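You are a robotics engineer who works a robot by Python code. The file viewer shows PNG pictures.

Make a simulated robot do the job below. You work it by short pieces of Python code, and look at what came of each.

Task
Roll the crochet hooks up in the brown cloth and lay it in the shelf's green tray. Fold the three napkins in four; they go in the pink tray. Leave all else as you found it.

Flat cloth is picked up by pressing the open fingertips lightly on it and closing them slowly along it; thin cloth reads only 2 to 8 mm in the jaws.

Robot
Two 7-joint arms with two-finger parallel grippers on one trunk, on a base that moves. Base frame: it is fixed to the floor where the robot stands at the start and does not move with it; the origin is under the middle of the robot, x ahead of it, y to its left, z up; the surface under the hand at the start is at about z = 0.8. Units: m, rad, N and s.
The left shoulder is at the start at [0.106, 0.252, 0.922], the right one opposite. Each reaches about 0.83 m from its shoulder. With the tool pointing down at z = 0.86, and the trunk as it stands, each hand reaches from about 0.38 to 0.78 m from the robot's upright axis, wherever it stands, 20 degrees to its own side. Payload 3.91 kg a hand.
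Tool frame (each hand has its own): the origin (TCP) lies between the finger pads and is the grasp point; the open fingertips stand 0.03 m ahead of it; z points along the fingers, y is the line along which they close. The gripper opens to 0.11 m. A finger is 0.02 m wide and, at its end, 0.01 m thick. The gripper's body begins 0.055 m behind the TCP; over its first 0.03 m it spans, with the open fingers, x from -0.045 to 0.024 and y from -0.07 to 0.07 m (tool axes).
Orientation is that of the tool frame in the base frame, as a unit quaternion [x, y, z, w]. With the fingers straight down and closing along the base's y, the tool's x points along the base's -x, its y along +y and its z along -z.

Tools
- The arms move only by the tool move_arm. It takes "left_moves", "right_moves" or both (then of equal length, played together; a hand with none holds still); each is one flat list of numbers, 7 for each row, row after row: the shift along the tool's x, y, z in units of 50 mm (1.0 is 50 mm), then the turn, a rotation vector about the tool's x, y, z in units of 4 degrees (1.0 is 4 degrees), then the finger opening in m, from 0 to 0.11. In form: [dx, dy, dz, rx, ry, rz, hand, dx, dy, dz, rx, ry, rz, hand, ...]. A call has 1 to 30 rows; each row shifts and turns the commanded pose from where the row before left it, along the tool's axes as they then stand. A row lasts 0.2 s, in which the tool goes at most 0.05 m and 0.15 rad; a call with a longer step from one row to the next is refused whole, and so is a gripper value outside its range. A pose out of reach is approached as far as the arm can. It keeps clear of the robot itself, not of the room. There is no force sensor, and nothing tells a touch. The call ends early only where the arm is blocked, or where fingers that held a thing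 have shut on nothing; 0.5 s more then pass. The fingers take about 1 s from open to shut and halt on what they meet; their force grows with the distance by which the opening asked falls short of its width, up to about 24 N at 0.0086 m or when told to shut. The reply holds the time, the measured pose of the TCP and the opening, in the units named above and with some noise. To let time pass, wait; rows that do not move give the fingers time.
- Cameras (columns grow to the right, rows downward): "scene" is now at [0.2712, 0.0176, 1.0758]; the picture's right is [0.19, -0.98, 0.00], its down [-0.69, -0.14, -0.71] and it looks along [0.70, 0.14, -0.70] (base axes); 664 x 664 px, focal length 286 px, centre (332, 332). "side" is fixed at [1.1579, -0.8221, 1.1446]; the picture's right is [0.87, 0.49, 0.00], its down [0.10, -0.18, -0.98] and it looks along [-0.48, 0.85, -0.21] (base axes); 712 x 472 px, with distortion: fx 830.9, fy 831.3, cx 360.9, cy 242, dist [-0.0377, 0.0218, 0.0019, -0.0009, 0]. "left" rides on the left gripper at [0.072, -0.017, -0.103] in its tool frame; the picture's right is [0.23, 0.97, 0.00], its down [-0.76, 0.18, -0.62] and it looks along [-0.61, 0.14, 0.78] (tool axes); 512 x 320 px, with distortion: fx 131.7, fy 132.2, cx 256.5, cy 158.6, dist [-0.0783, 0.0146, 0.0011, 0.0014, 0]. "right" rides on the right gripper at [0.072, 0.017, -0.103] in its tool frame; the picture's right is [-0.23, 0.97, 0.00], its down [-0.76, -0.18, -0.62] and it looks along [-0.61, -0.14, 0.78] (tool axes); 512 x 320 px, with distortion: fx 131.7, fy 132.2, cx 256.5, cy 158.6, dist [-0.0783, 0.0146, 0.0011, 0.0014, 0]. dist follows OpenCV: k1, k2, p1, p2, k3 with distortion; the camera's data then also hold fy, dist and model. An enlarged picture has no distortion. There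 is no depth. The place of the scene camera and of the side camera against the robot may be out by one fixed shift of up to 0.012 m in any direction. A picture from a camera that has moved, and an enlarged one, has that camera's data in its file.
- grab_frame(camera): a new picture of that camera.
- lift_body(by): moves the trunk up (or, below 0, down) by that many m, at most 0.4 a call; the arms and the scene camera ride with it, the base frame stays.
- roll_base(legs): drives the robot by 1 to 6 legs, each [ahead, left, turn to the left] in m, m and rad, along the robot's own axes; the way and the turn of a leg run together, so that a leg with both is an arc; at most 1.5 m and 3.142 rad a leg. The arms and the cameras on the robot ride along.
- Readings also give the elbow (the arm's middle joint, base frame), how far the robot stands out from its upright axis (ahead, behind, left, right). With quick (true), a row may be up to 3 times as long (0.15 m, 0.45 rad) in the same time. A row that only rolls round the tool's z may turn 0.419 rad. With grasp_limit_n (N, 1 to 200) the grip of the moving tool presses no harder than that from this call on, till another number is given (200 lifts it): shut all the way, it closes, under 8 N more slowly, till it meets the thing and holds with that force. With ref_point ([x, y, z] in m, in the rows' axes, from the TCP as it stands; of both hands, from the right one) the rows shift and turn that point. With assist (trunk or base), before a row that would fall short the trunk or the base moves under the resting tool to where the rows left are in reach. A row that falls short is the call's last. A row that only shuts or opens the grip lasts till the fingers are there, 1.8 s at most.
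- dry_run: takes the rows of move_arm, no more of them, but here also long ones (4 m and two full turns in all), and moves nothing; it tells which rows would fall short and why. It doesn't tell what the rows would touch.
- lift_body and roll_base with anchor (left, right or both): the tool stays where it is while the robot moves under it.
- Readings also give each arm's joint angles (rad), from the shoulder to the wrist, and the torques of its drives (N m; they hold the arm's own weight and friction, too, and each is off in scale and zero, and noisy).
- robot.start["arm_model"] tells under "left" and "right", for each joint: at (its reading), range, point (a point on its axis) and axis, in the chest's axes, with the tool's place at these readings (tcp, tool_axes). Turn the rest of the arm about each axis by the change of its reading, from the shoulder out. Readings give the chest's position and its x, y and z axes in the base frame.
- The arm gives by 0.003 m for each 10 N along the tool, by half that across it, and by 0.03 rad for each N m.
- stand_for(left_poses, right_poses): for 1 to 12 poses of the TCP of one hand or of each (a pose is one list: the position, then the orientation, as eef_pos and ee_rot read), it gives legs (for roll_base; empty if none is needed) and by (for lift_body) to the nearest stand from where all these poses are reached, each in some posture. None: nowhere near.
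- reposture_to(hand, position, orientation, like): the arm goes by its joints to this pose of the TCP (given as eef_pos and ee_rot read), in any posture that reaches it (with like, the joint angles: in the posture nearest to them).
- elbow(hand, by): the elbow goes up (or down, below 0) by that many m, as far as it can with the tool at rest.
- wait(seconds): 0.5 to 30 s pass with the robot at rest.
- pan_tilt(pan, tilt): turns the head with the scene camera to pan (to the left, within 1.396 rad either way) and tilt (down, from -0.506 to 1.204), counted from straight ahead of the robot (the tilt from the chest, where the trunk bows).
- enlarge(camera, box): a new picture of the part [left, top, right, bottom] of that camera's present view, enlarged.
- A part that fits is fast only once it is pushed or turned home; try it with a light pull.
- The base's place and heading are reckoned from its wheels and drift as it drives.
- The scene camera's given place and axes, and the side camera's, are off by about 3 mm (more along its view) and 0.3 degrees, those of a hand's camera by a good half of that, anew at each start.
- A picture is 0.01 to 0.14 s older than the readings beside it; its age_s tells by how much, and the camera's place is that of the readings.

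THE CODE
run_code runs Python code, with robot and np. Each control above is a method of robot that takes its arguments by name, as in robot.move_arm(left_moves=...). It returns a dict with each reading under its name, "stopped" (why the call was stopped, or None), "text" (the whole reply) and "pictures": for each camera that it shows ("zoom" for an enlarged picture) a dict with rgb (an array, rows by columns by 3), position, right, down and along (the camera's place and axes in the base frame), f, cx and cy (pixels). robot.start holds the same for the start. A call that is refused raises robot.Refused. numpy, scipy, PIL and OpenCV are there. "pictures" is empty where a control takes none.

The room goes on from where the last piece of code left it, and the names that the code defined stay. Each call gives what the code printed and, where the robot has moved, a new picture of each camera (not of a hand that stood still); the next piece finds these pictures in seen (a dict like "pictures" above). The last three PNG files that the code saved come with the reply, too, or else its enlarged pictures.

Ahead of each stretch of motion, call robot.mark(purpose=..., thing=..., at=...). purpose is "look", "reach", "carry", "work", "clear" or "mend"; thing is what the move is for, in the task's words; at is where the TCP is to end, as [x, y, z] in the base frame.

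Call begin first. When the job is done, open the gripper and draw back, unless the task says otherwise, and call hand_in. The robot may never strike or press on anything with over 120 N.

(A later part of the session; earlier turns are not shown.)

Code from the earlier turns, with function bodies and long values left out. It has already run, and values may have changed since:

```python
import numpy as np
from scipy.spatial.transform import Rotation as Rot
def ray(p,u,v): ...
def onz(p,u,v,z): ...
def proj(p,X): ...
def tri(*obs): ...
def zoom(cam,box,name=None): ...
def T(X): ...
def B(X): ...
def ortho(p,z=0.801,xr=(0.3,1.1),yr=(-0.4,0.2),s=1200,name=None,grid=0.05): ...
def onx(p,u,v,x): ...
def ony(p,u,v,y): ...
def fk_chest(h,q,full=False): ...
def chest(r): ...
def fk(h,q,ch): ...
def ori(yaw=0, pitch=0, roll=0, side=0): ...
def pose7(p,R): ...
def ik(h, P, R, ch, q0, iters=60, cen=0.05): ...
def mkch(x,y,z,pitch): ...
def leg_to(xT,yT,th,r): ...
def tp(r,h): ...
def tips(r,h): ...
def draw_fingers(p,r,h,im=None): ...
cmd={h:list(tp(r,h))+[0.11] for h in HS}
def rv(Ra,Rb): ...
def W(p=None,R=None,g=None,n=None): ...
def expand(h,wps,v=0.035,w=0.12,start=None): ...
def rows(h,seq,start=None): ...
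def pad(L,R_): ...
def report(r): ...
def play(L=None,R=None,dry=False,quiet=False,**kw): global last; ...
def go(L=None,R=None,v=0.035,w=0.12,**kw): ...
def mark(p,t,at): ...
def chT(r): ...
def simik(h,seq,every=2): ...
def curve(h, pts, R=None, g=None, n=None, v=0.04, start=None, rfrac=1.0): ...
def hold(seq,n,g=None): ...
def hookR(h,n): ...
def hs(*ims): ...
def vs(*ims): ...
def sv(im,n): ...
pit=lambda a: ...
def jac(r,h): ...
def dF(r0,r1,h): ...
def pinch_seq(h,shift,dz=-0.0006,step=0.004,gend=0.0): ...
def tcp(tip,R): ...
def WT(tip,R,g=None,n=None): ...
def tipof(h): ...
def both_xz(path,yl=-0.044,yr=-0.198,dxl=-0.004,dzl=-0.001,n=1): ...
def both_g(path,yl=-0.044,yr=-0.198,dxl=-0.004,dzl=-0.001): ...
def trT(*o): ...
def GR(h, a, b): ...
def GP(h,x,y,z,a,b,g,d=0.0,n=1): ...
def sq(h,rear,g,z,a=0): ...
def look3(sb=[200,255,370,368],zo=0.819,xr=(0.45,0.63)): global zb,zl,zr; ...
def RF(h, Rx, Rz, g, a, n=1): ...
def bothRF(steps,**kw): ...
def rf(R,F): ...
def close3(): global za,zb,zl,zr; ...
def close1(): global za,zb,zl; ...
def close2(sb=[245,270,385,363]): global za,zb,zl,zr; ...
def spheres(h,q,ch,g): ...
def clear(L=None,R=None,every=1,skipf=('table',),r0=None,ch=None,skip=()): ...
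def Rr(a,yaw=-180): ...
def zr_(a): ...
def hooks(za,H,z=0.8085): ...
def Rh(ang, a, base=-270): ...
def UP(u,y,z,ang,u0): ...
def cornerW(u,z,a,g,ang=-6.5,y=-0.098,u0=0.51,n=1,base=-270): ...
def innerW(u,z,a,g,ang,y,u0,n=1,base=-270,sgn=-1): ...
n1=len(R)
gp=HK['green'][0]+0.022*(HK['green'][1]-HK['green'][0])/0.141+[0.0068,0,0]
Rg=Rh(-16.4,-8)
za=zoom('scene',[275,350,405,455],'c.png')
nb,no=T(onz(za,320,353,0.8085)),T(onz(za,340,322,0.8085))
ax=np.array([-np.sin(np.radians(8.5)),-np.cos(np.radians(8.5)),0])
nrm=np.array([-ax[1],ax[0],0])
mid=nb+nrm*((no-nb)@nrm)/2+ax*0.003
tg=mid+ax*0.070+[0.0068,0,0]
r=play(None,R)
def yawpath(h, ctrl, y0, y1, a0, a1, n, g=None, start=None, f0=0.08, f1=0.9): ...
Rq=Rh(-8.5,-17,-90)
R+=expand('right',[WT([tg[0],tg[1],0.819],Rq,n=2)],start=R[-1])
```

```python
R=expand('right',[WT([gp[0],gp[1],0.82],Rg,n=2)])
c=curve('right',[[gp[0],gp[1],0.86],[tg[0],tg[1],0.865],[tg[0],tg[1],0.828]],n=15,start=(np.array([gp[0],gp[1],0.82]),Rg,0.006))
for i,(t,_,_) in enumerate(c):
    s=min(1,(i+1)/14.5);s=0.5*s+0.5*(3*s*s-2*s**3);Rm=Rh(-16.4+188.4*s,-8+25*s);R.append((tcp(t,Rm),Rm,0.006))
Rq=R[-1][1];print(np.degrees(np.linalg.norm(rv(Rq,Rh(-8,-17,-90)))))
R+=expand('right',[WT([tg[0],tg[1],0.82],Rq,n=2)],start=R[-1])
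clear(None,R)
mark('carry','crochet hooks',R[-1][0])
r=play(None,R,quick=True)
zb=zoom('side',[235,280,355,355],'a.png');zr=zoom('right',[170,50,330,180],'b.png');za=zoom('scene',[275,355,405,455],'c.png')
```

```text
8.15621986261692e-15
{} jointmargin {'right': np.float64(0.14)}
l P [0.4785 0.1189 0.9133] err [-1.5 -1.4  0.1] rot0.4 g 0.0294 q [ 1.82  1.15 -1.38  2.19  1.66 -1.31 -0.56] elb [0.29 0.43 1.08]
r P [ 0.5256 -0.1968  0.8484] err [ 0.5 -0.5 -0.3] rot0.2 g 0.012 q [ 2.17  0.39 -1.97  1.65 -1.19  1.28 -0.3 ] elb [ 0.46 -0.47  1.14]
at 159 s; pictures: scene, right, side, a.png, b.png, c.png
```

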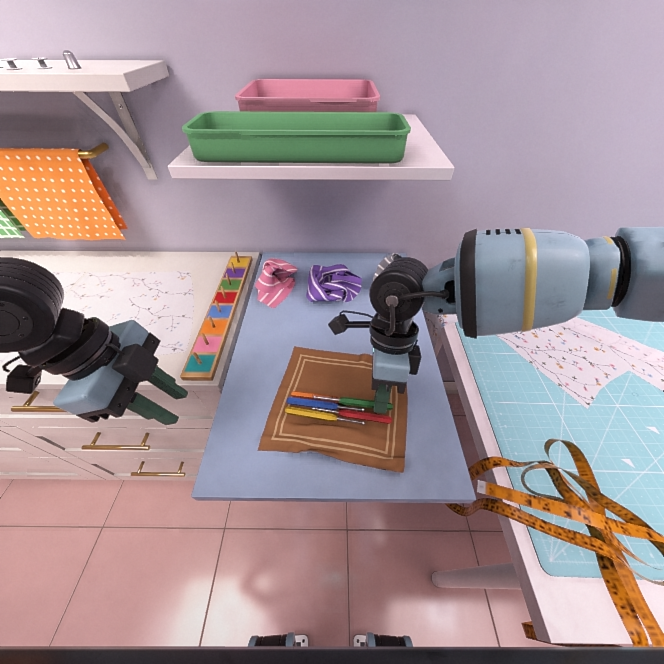

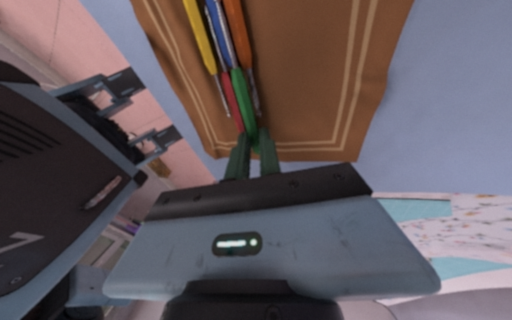

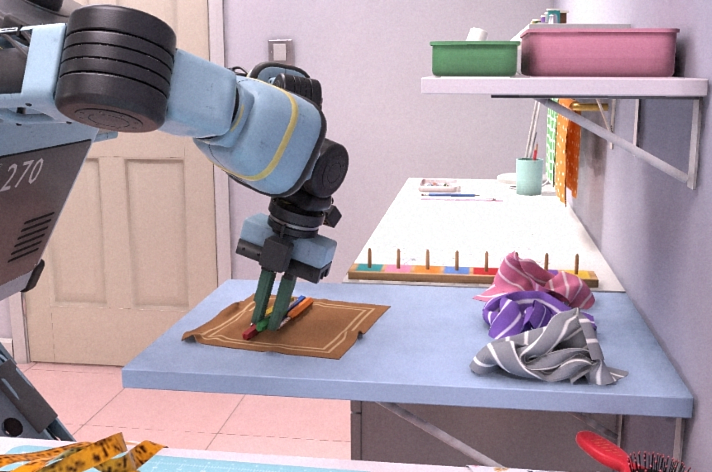

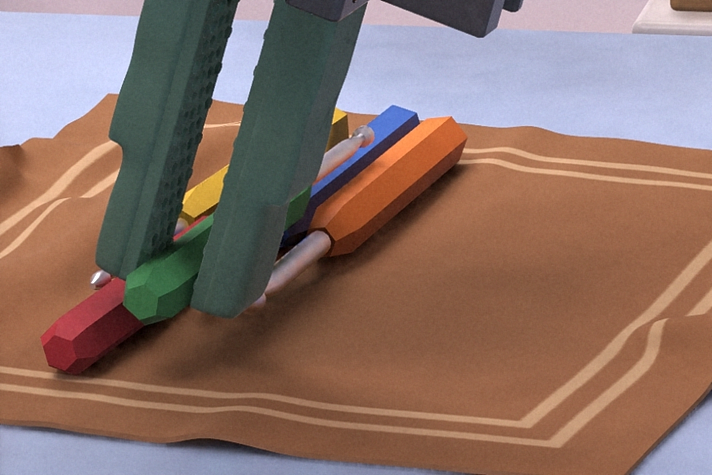

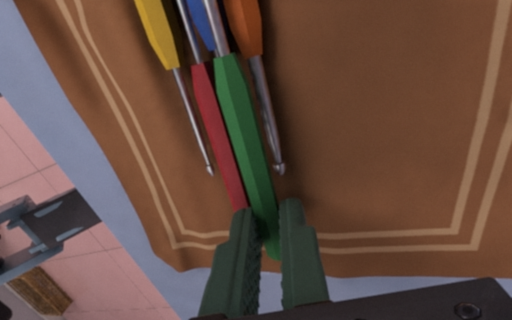

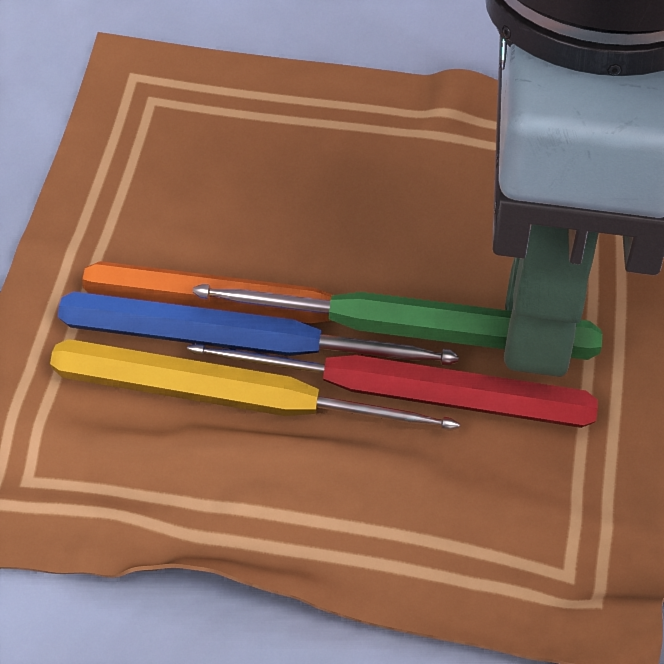

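```python
a=trT((za,203,292),(zb,363,135));b=trT((za,600,340),(zb,148,298));print(a,b)
for p in(a[0],b[0]): print((p-mid)@nrm,(p-mid)@ax)
print('blue tip',trT((za,450,357),(zb,200,300)))
```

```text
(array([ 0.5275, -0.0809,  0.8195]), [0.001, 0.001]) (array([ 0.5095, -0.2162,  0.8212]), [0.0014, 0.0014])
0.0007707618054489833 -0.045582078889071426
0.0029595281907190416 0.09087376451437856
blue tip (array([ 0.5094, -0.1671,  0.8056]), [0.0002, 0.0002])
at 159 s; pictures: none, as the robot has not moved
```

```python
t1=np.array([tg[0]-0.0015,tg[1],0.8145])
R=expand('right',[WT(t1,Rq,n=2),WT(t1+[0,0,0.0005],Rq,0.02,n=2),WT(t1+[0.003,0,0.022],Rq,0.024,n=2)])
r=play(None,R)
import linecache
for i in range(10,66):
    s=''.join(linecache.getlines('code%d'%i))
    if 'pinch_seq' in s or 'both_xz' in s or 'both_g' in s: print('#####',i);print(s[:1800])
za=zoom('scene',[245,330,425,490],'a.png');zb=zoom('side',[170,275,400,372],'b.png')
```

```text
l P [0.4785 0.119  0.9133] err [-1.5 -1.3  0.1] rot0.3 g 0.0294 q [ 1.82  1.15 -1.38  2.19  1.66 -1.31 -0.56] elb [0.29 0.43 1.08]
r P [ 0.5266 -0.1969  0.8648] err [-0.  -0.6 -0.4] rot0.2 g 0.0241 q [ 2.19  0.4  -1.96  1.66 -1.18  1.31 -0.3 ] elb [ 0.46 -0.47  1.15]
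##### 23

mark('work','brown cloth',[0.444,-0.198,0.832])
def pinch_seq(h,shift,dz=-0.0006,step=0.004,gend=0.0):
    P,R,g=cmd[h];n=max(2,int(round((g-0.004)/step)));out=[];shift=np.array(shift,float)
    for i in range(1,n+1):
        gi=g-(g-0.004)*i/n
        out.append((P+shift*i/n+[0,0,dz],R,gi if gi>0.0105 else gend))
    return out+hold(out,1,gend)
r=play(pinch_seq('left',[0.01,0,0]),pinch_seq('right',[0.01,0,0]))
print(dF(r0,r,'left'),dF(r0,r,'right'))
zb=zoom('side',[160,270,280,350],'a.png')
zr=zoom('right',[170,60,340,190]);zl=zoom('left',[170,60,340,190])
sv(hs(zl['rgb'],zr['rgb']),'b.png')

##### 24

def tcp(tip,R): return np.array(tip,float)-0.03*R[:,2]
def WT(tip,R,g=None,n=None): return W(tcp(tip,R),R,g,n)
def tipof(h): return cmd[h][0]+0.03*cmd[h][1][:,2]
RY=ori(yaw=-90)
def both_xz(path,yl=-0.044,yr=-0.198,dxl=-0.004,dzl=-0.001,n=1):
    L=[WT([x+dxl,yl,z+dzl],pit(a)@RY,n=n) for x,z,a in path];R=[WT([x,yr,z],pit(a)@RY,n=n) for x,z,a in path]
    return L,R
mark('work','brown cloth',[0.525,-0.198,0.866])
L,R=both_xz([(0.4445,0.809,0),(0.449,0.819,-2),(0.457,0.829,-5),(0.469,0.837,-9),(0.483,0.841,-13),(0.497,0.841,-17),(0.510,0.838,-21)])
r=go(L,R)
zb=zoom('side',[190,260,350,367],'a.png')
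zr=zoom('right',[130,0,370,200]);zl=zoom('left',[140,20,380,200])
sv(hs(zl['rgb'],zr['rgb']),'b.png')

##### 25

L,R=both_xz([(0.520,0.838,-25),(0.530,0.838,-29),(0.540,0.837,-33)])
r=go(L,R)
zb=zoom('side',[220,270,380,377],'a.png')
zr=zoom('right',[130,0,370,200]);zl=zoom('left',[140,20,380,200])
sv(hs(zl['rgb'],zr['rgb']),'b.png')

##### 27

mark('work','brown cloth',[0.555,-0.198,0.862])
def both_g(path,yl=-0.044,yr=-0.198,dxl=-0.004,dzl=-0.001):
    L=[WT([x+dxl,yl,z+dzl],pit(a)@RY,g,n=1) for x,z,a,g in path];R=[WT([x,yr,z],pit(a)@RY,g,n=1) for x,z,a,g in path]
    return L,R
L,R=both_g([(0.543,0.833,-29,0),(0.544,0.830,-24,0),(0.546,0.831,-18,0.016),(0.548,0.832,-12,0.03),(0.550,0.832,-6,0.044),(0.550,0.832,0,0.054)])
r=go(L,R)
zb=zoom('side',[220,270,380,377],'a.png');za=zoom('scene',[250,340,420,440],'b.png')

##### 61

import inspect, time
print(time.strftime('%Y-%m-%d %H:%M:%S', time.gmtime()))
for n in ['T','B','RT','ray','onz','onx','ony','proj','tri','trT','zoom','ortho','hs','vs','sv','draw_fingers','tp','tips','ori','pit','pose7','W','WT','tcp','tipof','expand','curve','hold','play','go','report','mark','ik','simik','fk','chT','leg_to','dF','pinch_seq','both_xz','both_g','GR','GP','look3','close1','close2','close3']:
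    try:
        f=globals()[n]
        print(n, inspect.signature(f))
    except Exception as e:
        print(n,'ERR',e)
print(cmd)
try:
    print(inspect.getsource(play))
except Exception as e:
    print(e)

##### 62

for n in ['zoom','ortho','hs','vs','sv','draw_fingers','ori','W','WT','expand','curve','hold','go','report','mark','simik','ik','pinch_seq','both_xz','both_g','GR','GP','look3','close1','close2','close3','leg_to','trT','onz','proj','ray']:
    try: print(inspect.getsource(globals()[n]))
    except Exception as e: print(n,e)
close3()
at 161 s; pictures: scene, right, side, a.png, b.png
```

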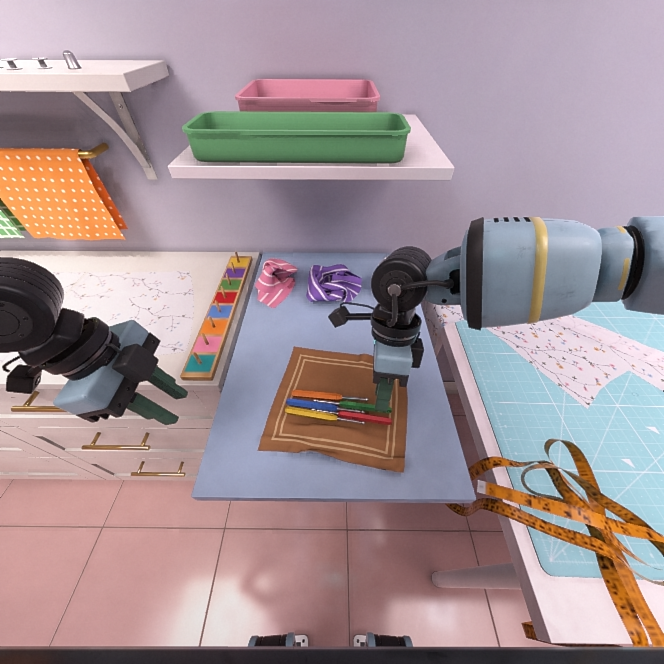

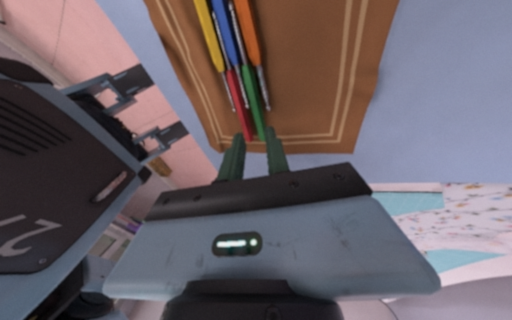

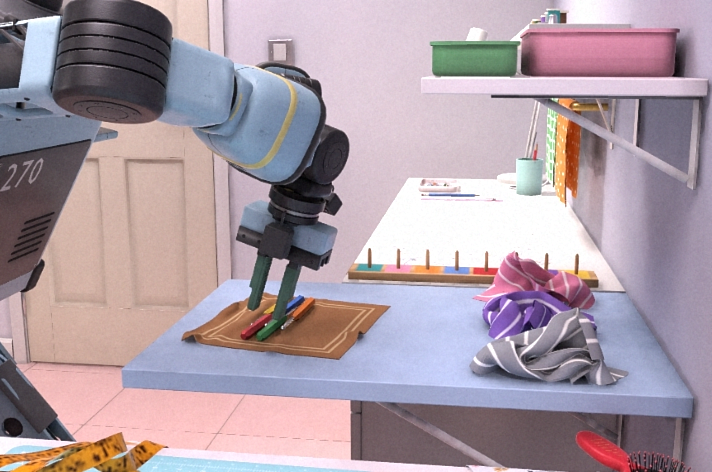

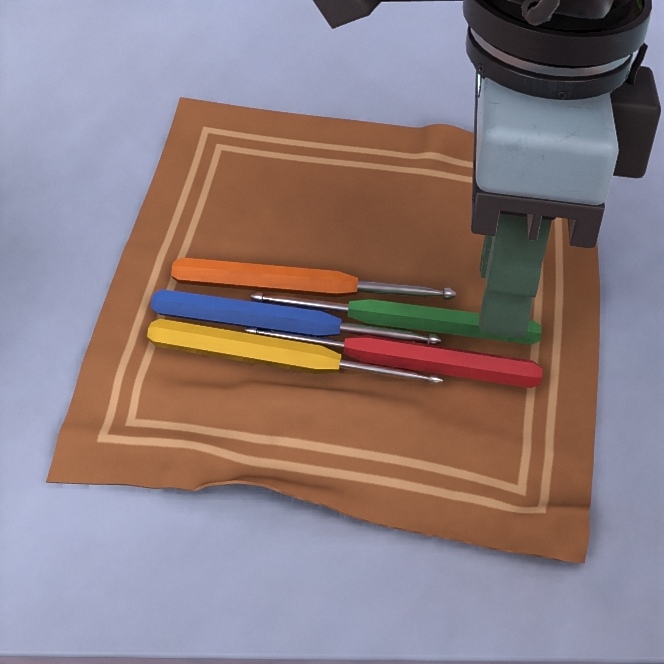

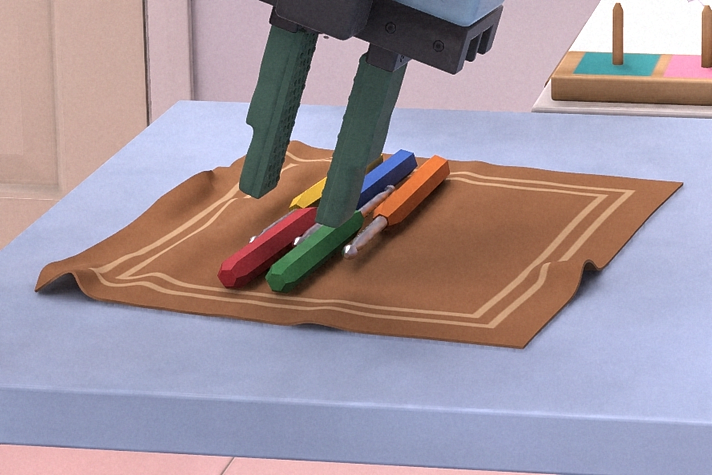

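```python
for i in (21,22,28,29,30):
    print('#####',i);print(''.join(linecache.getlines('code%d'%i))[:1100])
cs=[T(onz(za,u,v,0.801)) for u,v in[(180,97),(585,562),(47,482)]];print(cs)
HK=hooks(za,{'orange':((171,268),(456,294)),'green':((542,331),(250,297)),'blue':((150,302),(441,340)),'red':((543,374),(244,330)),'yellow':((147,331),(443,381))})
```

```text
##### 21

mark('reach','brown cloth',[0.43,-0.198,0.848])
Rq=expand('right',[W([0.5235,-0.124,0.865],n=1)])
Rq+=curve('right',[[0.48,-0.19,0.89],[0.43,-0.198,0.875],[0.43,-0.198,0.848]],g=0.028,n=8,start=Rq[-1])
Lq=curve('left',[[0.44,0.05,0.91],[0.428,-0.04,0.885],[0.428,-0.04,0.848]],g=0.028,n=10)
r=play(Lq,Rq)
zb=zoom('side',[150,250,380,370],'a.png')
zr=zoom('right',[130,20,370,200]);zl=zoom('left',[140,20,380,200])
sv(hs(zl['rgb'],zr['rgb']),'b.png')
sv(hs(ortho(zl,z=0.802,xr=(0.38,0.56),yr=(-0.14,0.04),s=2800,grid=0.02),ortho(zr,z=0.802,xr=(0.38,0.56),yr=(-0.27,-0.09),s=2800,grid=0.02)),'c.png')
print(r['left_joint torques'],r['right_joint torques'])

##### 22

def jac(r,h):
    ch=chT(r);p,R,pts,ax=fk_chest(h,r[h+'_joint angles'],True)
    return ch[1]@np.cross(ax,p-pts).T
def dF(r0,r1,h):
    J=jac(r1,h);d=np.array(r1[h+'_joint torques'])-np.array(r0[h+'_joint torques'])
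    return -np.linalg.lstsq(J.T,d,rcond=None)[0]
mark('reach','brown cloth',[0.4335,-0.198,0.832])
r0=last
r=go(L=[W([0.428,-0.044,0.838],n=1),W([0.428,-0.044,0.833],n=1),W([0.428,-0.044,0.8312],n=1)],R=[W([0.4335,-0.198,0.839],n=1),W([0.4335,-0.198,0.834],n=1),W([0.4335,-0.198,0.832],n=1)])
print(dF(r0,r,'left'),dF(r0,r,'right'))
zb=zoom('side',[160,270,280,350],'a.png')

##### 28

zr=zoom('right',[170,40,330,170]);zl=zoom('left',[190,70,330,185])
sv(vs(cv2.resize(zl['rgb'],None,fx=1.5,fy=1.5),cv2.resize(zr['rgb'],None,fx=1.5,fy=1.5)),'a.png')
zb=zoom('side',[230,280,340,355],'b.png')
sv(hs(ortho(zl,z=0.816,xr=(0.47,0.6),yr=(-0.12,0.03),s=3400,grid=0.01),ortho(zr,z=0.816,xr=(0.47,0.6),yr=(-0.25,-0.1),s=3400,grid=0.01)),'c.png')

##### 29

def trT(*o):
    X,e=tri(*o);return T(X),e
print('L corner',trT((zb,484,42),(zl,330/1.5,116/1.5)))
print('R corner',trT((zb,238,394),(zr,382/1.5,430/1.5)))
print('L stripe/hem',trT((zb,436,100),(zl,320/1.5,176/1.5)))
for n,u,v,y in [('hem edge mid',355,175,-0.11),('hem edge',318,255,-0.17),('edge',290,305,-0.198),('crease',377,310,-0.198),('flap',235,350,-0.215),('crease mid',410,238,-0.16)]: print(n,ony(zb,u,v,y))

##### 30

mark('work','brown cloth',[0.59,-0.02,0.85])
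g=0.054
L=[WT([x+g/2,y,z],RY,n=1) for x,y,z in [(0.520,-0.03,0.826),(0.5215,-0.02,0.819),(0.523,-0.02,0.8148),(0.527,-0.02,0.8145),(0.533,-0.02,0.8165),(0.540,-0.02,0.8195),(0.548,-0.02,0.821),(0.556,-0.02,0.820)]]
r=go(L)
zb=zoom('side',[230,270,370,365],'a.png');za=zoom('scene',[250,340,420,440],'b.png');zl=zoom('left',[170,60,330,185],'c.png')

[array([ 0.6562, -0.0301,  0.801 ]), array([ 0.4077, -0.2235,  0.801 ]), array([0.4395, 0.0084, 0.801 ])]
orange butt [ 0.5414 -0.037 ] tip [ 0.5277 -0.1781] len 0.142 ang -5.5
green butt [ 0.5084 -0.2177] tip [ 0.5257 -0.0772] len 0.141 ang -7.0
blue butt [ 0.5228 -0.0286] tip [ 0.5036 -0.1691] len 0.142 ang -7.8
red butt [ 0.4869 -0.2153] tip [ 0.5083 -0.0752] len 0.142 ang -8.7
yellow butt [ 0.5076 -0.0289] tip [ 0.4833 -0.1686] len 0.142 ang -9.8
at 161 s; pictures: none, as the robot has not moved
```

```python
OFF={'left':np.array([0.002,-0.008,0]),'right':np.array([0.0055,0.0,0])}
def dirv(a): return np.array([np.cos(np.radians(a)),np.sin(np.radians(a)),0.])
def tiltR(yaw,az,t):
    # vertical tool at yaw, then fingers leaned by t deg towards azimuth az
    k=np.cross([0,0,-1.],dirv(az));return Rot.from_rotvec(k*np.radians(t)).as_matrix()@ori(yaw=yaw)
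NL=np.array([0.4395,0.0084,0]);NR=np.array([0.4077,-0.2235,0]);an=-8.3
tl=NL+OFF['left']+0.024*dirv(an-45);tr=NR+OFF['right']+0.024*dirv(an+45)
RLa=ori(yaw=an-135);RRa=ori(yaw=an-45)
L=curve('left',[tcp([0.47,0.05,0.88],RLa),tcp(tl+[0,0,0.86],RLa),tcp(tl+[0,0,0.816],RLa)],R=RLa,g=0.032,n=10,rfrac=0.9)
R=curve('right',[tcp([0.50,-0.2,0.86],RRa),tcp(tr+[0,0,0.86],RRa),tcp(tr+[0,0,0.818],RRa)],R=RRa,g=0.032,n=10,rfrac=0.9)
clear(L,R)
mark('reach','brown cloth',tcp(tr+[0,0,0.803],RRa))
r=play(L,R,grasp_limit_n=15)
zb=zoom('side',[165,275,305,360],'a.png');zr=zoom('right',[170,70,330,185]);zl=zoom('left',[180,70,340,185]);za=zoom('scene',[240,400,430,500],'c.png')
sv(hs(ortho(zl,z=0.801,xr=(0.41,0.51),yr=(-0.07,0.03),s=4500,grid=0.01),ortho(zr,z=0.803,xr=(0.385,0.485),yr=(-0.25,-0.15),s=4500,grid=0.01)),'b.png')
```

```text
{} jointmargin {'left': np.float64(0.31), 'right': np.float64(0.3)}
l P [ 0.4542 -0.0203  0.8461] err [-1.6 -1.5  0.1] rot0.0 g 0.0325 q [ 1.85  0.55 -1.61  2.13  1.34 -1.54 -0.92] elb [0.43 0.29 1.05]
r P [ 0.4323 -0.2097  0.8477] err [-0.2 -0.6 -0.3] rot0.3 g 0.033 q [ 2.26  0.47 -2.05  2.21 -1.66  1.16 -0.49] elb [ 0.44 -0.49  1.16]
at 164 s; pictures: scene, right, left, side, a.png, c.png, b.png
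```

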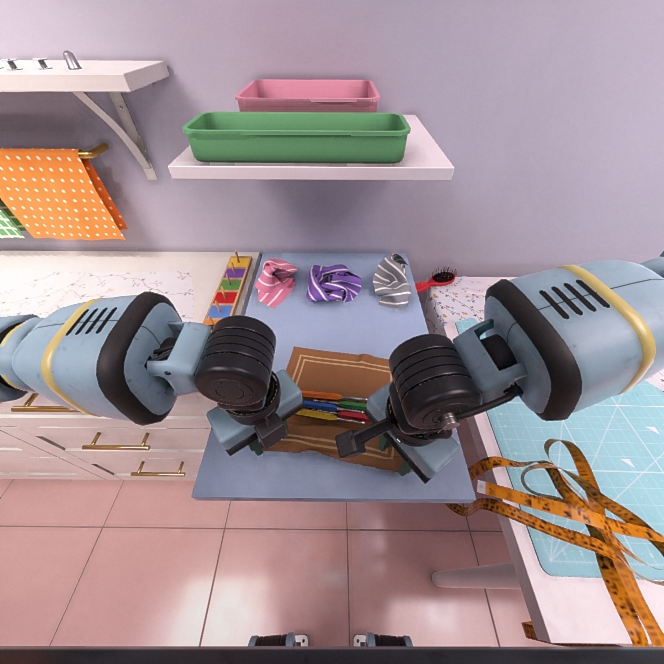

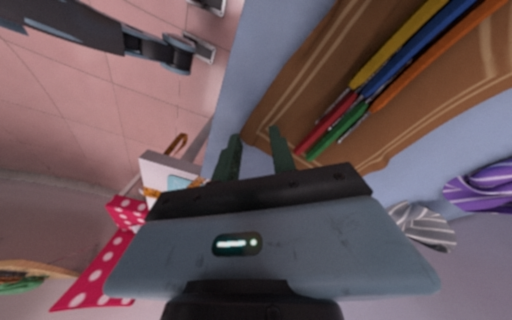

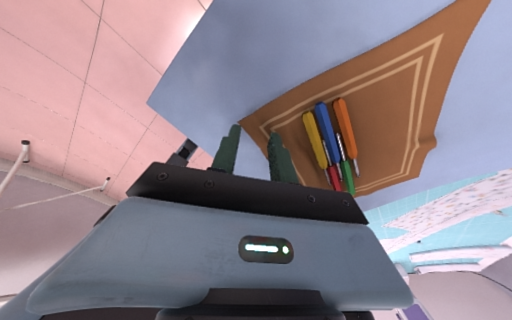

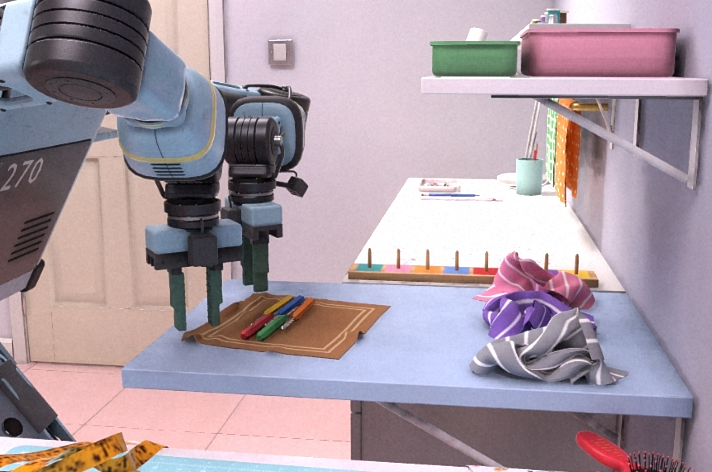

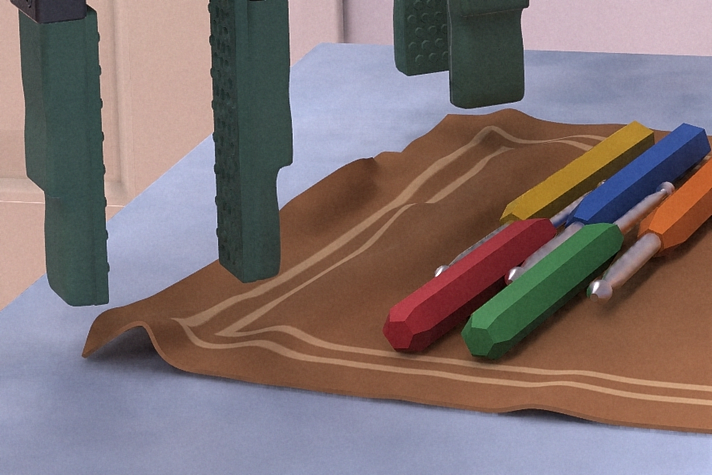

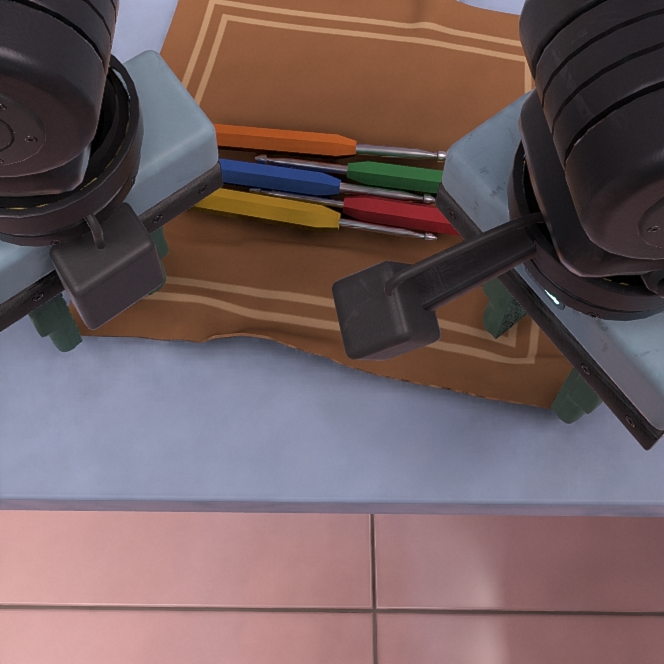

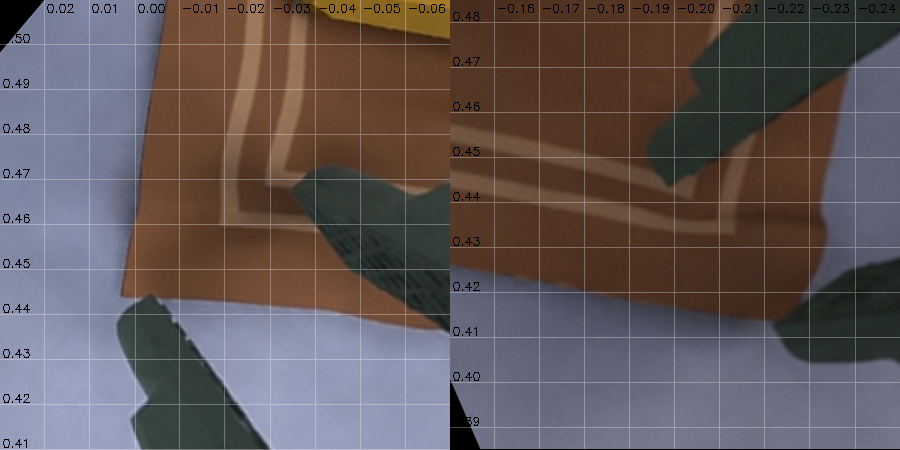

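```python
OFF['left']=np.array([0.006,-0.004,0])
tl=NL+OFF['left']+0.024*dirv(an-45)
L=expand('left',[WT(tl+[0,0,0.807],RLa,n=1),WT(tl+[0,0,0.8025],RLa,n=1),WT(tl+[0,0,0.8003],RLa,n=1)])
R=expand('right',[WT(tr+[0,0,0.809],RRa,n=1),WT(tr+[0,0,0.8045],RRa,n=1),WT(tr+[0,0,0.8022],RRa,n=1)])
r=play(L,R)
mark('work','brown cloth',R[-1][0])
r=play(pinch_seq('left',0.012*dirv(an-45)),pinch_seq('right',0.012*dirv(an+45)))
zb=zoom('side',[165,275,305,360],'a.png');zr=zoom('right',[190,80,320,185]);zl=zoom('left',[190,80,320,185]);sv(hs(zl['rgb'],zr['rgb']),'b.png')
```

```text
l P [ 0.4579 -0.0159  0.8311] err [-1.9 -1.   0.8] rot0.2 g 0.0294 q [ 1.83  0.56 -1.63  2.11  1.3  -1.52 -0.94] elb [0.42 0.29 1.04]
r P [ 0.4324 -0.2096  0.833 ] err [ 0.  -0.4  0.8] rot0.2 g 0.0319 q [ 2.23  0.46 -2.06  2.19 -1.7   1.15 -0.48] elb [ 0.45 -0.49  1.15]
l P [ 0.4646 -0.0254  0.831 ] err [-2.4 -0.9  1.3] rot0.1 g 0.0022 q [ 1.83  0.52 -1.62  2.07  1.31 -1.52 -0.95] elb [0.43 0.28 1.04]
r P [ 0.4412 -0.2028  0.8331] err [-0.9 -0.8  1.5] rot0.2 g 0.0025 q [ 2.22  0.44 -2.05  2.15 -1.68  1.15 -0.5 ] elb [ 0.45 -0.48  1.15]
at 167 s; pictures: scene, right, left, side, a.png, b.png
```

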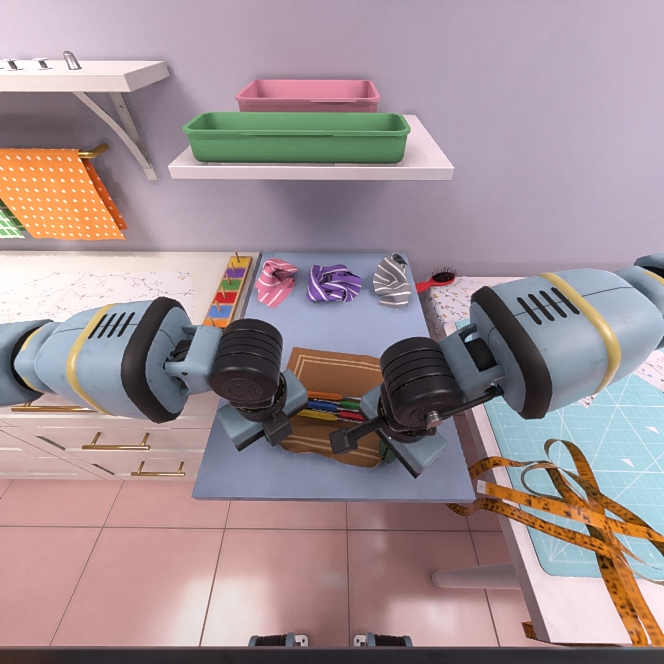

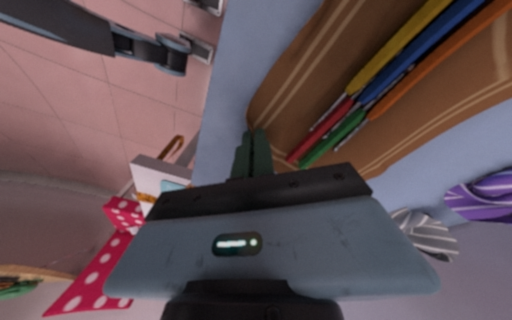

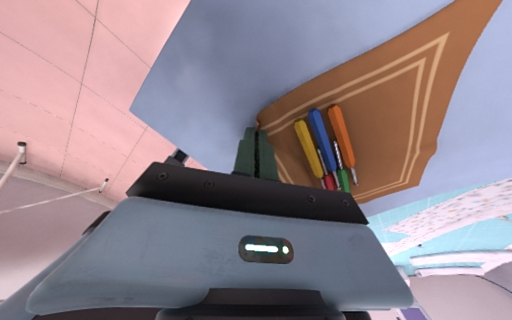

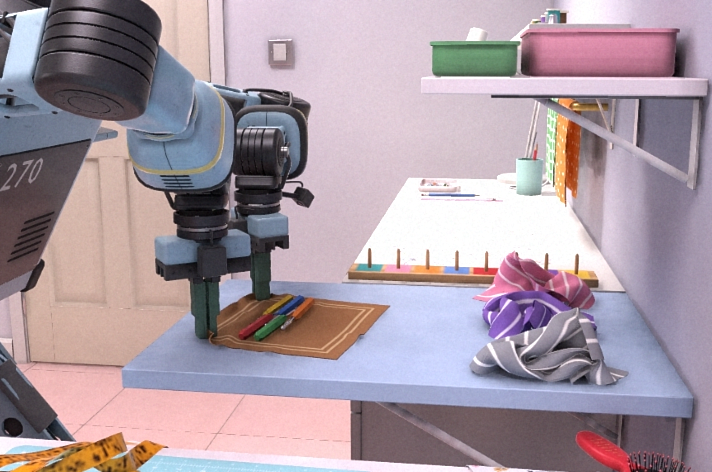

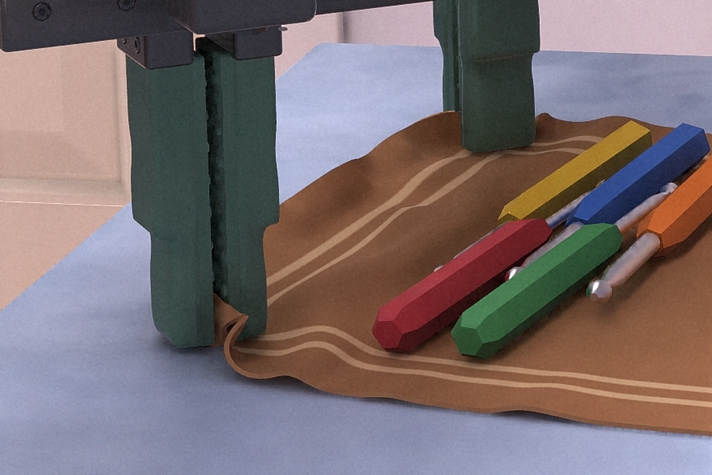

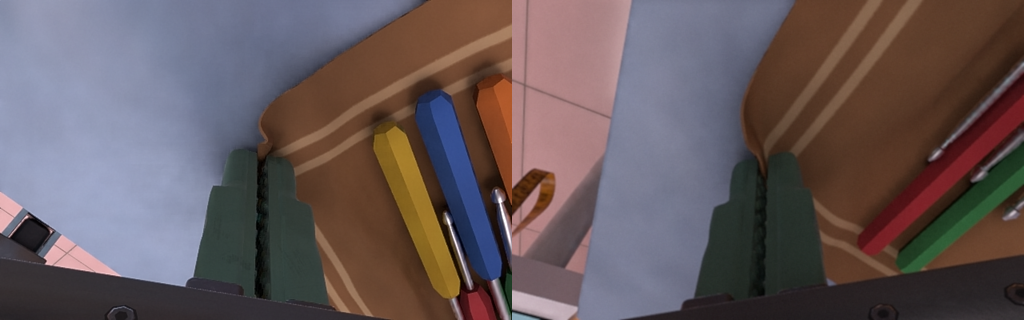

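```python
O=(NL+NR)/2;U=dirv(an);V=dirv(an+90)
def CP(h,u,v,z): return O+OFF[h]+u*U+v*V+[0,0,z+(0.002 if h=='right' else 0)]
def toC(p,h=None):
    d=np.array(p)-O-(OFF[h] if h else 0);return np.round([d@U,d@V,p[2]],4)
print(toC(tipof('left'),'left'),toC(tipof('right'),'right'))
path=[(0.0257,0.805),(0.027,0.811),(0.029,0.818),(0.033,0.825),(0.038,0.831),(0.044,0.836),(0.051,0.839),(0.058,0.840),(0.065,0.839),(0.071,0.837),(0.076,0.834),(0.080,0.831),(0.083,0.828),(0.084,0.826)]
L=[];R=[]
for i,(u,z) in enumerate(path):
    s=np.clip((i+0.3)/12.8,0,1);t=25*np.clip((i-2)/11,0,1);v=0.0915-0.003*min(1,i/5)
    L.append(WT(CP('left',u,v,z),tiltR(an-135+90*s,an+180+45*s,t),n=1))
    R.append(WT(CP('right',u,-v,z),tiltR(an-45-90*s,an+180-45*s,t),n=1))
L=expand('left',L);R=expand('right',R);clear(L,R)
mark('work','brown cloth',R[-1][0])
r=play(L[:11],R[:11])
zb=zoom('side',[195,265,335,360],'a.png');zr=zoom('right',[150,40,340,185]);zl=zoom('left',[170,40,360,185]);sv(hs(zl['rgb'],zr['rgb']),'b.png');za=zoom('scene',[250,360,420,480],'c.png')
```

```text
[0.0245 0.0916 0.7997] [ 0.0265 -0.0916  0.8016]
{'arms': (np.float64(0.03), 3, 'box', 'cam')} jointmargin {'left': np.float64(0.45), 'right': np.float64(0.36)}
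l P [ 0.5238 -0.032   0.8629] err [-2.  -1.4  0.4] rot0.1 g 0.0022 q [ 1.79  0.49 -1.43  1.7   1.65 -1.58 -0.05] elb [0.43 0.27 1.04]
r P [ 0.4982 -0.2137  0.8648] err [-0.  -1.   0.3] rot0.3 g 0.0025 q [ 2.18  0.59 -1.94  1.89 -1.26  1.12  0.23] elb [ 0.43 -0.53  1.14]
at 173 s; pictures: scene, right, left, side, a.png, b.png, c.png
```

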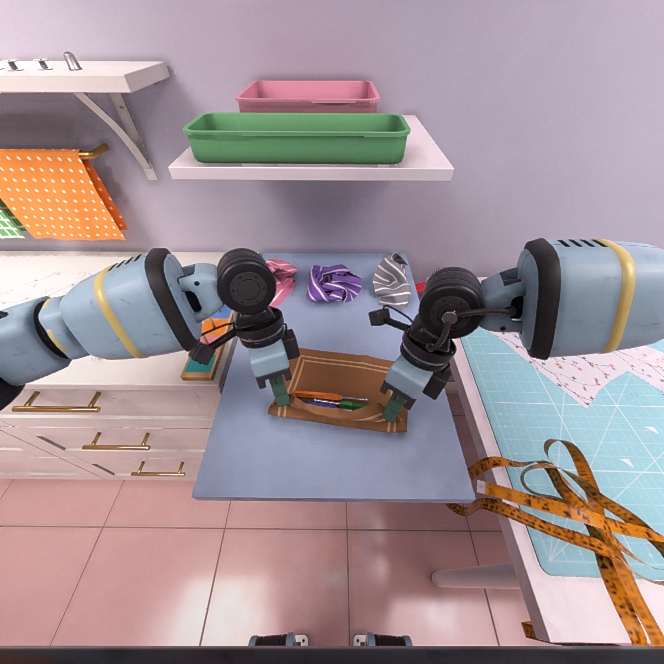

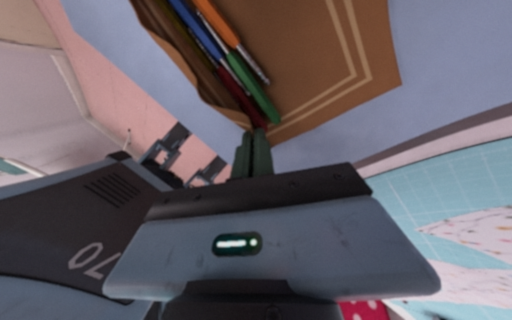

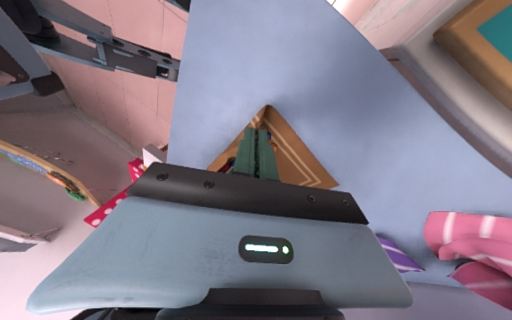

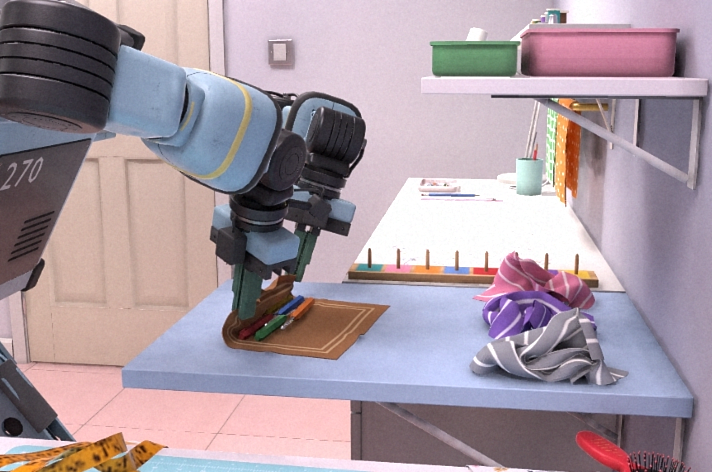

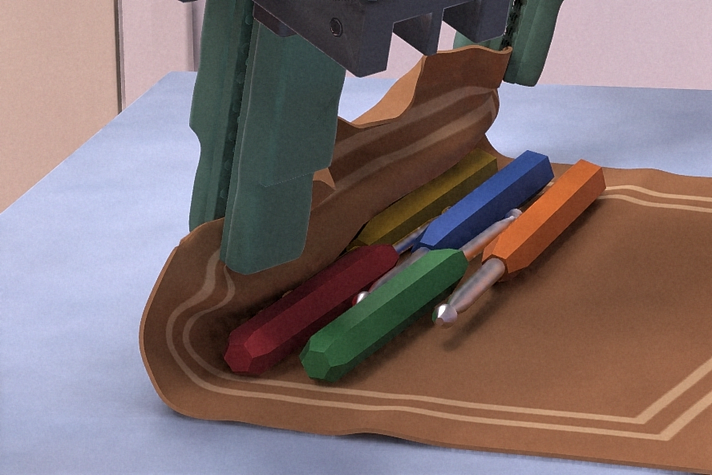

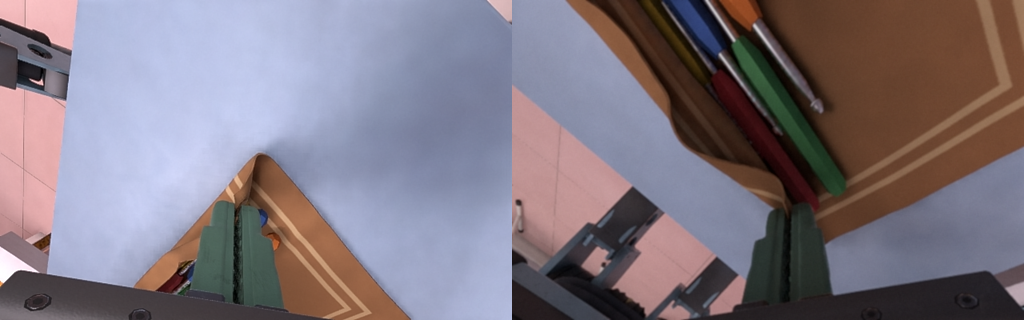

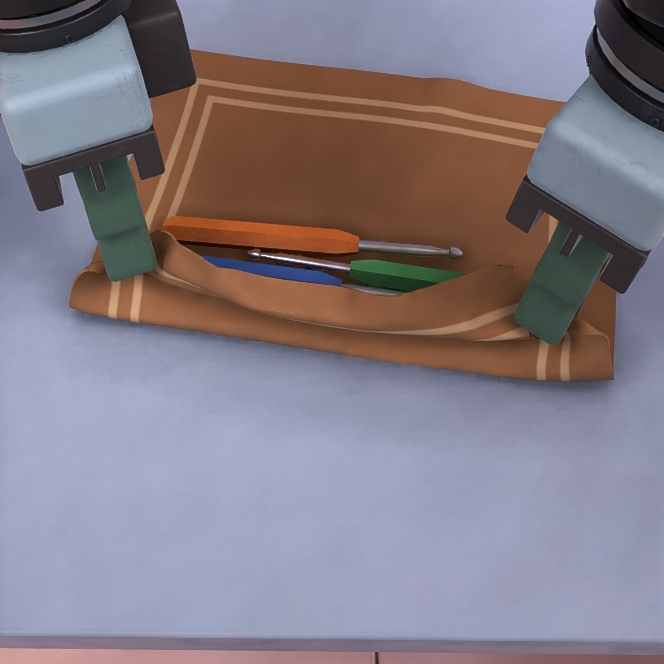

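```python
L=[];R=[]
for i,(u,z,v) in enumerate([(0.081,0.831,0.091),(0.086,0.828,0.0935),(0.090,0.8255,0.095)]):
    s=np.clip((i+11.3)/12.8,0,1);t=25*np.clip((i+9)/11,0,1)+2*(i+1)
    L.append(WT(CP('left',u+0.002,v,z),tiltR(an-135+90*s,an+180+45*s,t),n=1))
    R.append(WT(CP('right',u,-v,z),tiltR(an-45-90*s,an+180-45*s,t),n=1))
r=go(L,R)
zb=zoom('side',[205,265,335,355],'a.png');zr=zoom('right',[150,20,340,175]);zl=zoom('left',[170,60,340,185]);sv(hs(zl['rgb'],zr['rgb']),'b.png');za=zoom('scene',[255,350,420,460],'c.png')
```

```text
l P [ 0.5443 -0.0231  0.8515] err [-2.5 -1.5  0.3] rot0.4 g 0.0022 q [ 1.71  0.5  -1.36  1.51  1.8  -1.56  0.04] elb [0.43 0.27 1.02]
r P [ 0.514  -0.2274  0.8527] err [ 0.4 -0.5 -0.5] rot0.2 g 0.0025 q [ 2.08  0.68 -1.91  1.78 -1.07  1.06  0.23] elb [ 0.42 -0.55  1.11]
at 179 s; pictures: scene, right, left, side, a.png, b.png, c.png
```

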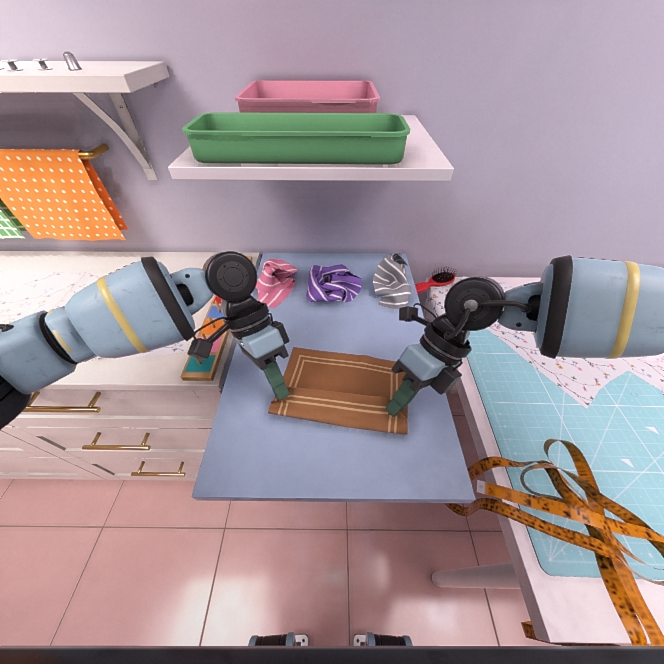

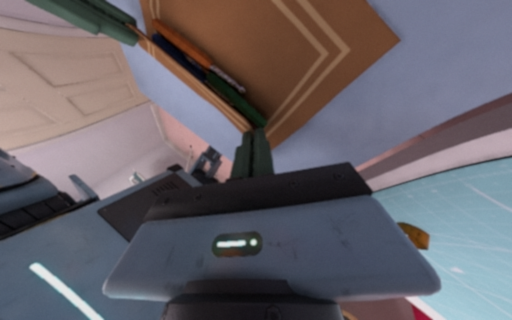

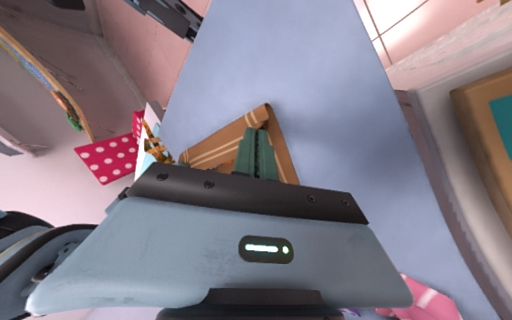

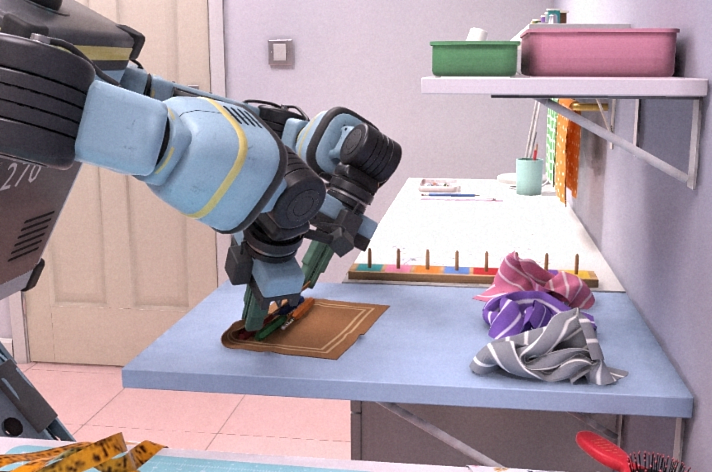

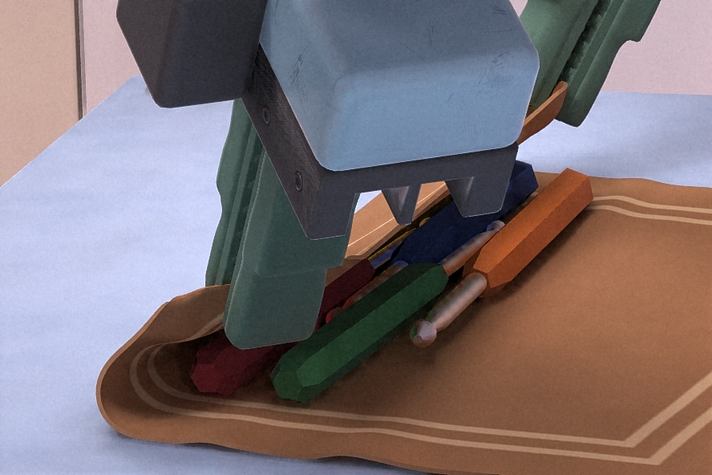

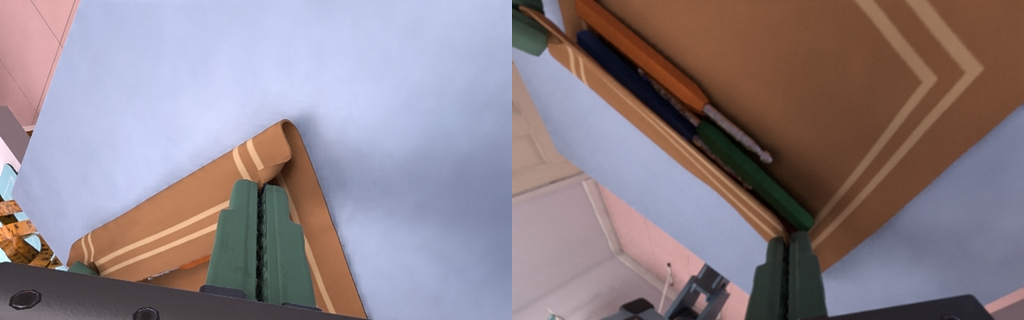

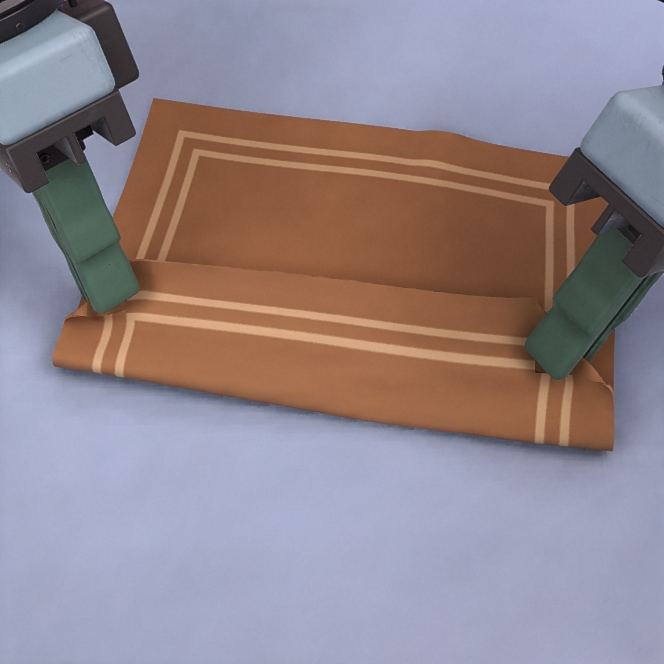

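```python
for n,(u,v),z in [('fold L',(53,366),0.81),('fold mid',(330,413),0.81),('fold R',(613,450),0.81),('edge L',(170,260),0.829),('edge mid',(340,279),0.829),('edge R',(520,298),0.829),('FL',(153,99),0.801),('far mid',(350,121),0.801)]:
    print(n,toC(T(onz(za,u,v,z))))
for n,(u,v) in [('red butt',(215,371)),('green butt',(292,383)),('orange tip',(423,334)),('orange butt',(575,187)),('blue butt',(522,178))]:
    print(n,toC(T(onz(zb,u,v,0.8085))))
print('orange tip R',toC(T(onz(zr,768-512,157,0.81)),'right'), 'orange butt',toC(T(onz(zr,582-512,8,0.81)),'right'))
print('fold R side',toC(trT((za,613,447),(zb,97,398))[0]))
zb2=zoom('side',[210,305,290,358],'a.png')
```

```text
fold L [0.0602 0.1167 0.81  ]
fold mid [ 0.0571 -0.0051  0.81  ]
fold R [ 0.0589 -0.1228  0.81  ]
edge L [0.1083 0.0742 0.829 ]
edge mid [ 0.1101 -0.0019  0.829 ]
edge R [ 0.1125 -0.0805  0.829 ]
FL [0.2173 0.1115 0.801 ]
far mid [0.2184 0.0067 0.801 ]
red butt [ 0.0774 -0.092   0.8085]
green butt [ 0.0989 -0.0952  0.8085]
orange tip [ 0.1152 -0.0509  0.8085]
orange butt [0.1076 0.0845 0.8085]
blue butt [0.0903 0.0891 0.8085]
orange tip R [ 0.1138 -0.0508  0.81  ] orange butt [0.1034 0.0855 0.81  ]
fold R side [ 0.0605 -0.1227  0.81  ]
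at 179 s; pictures: a.png
```

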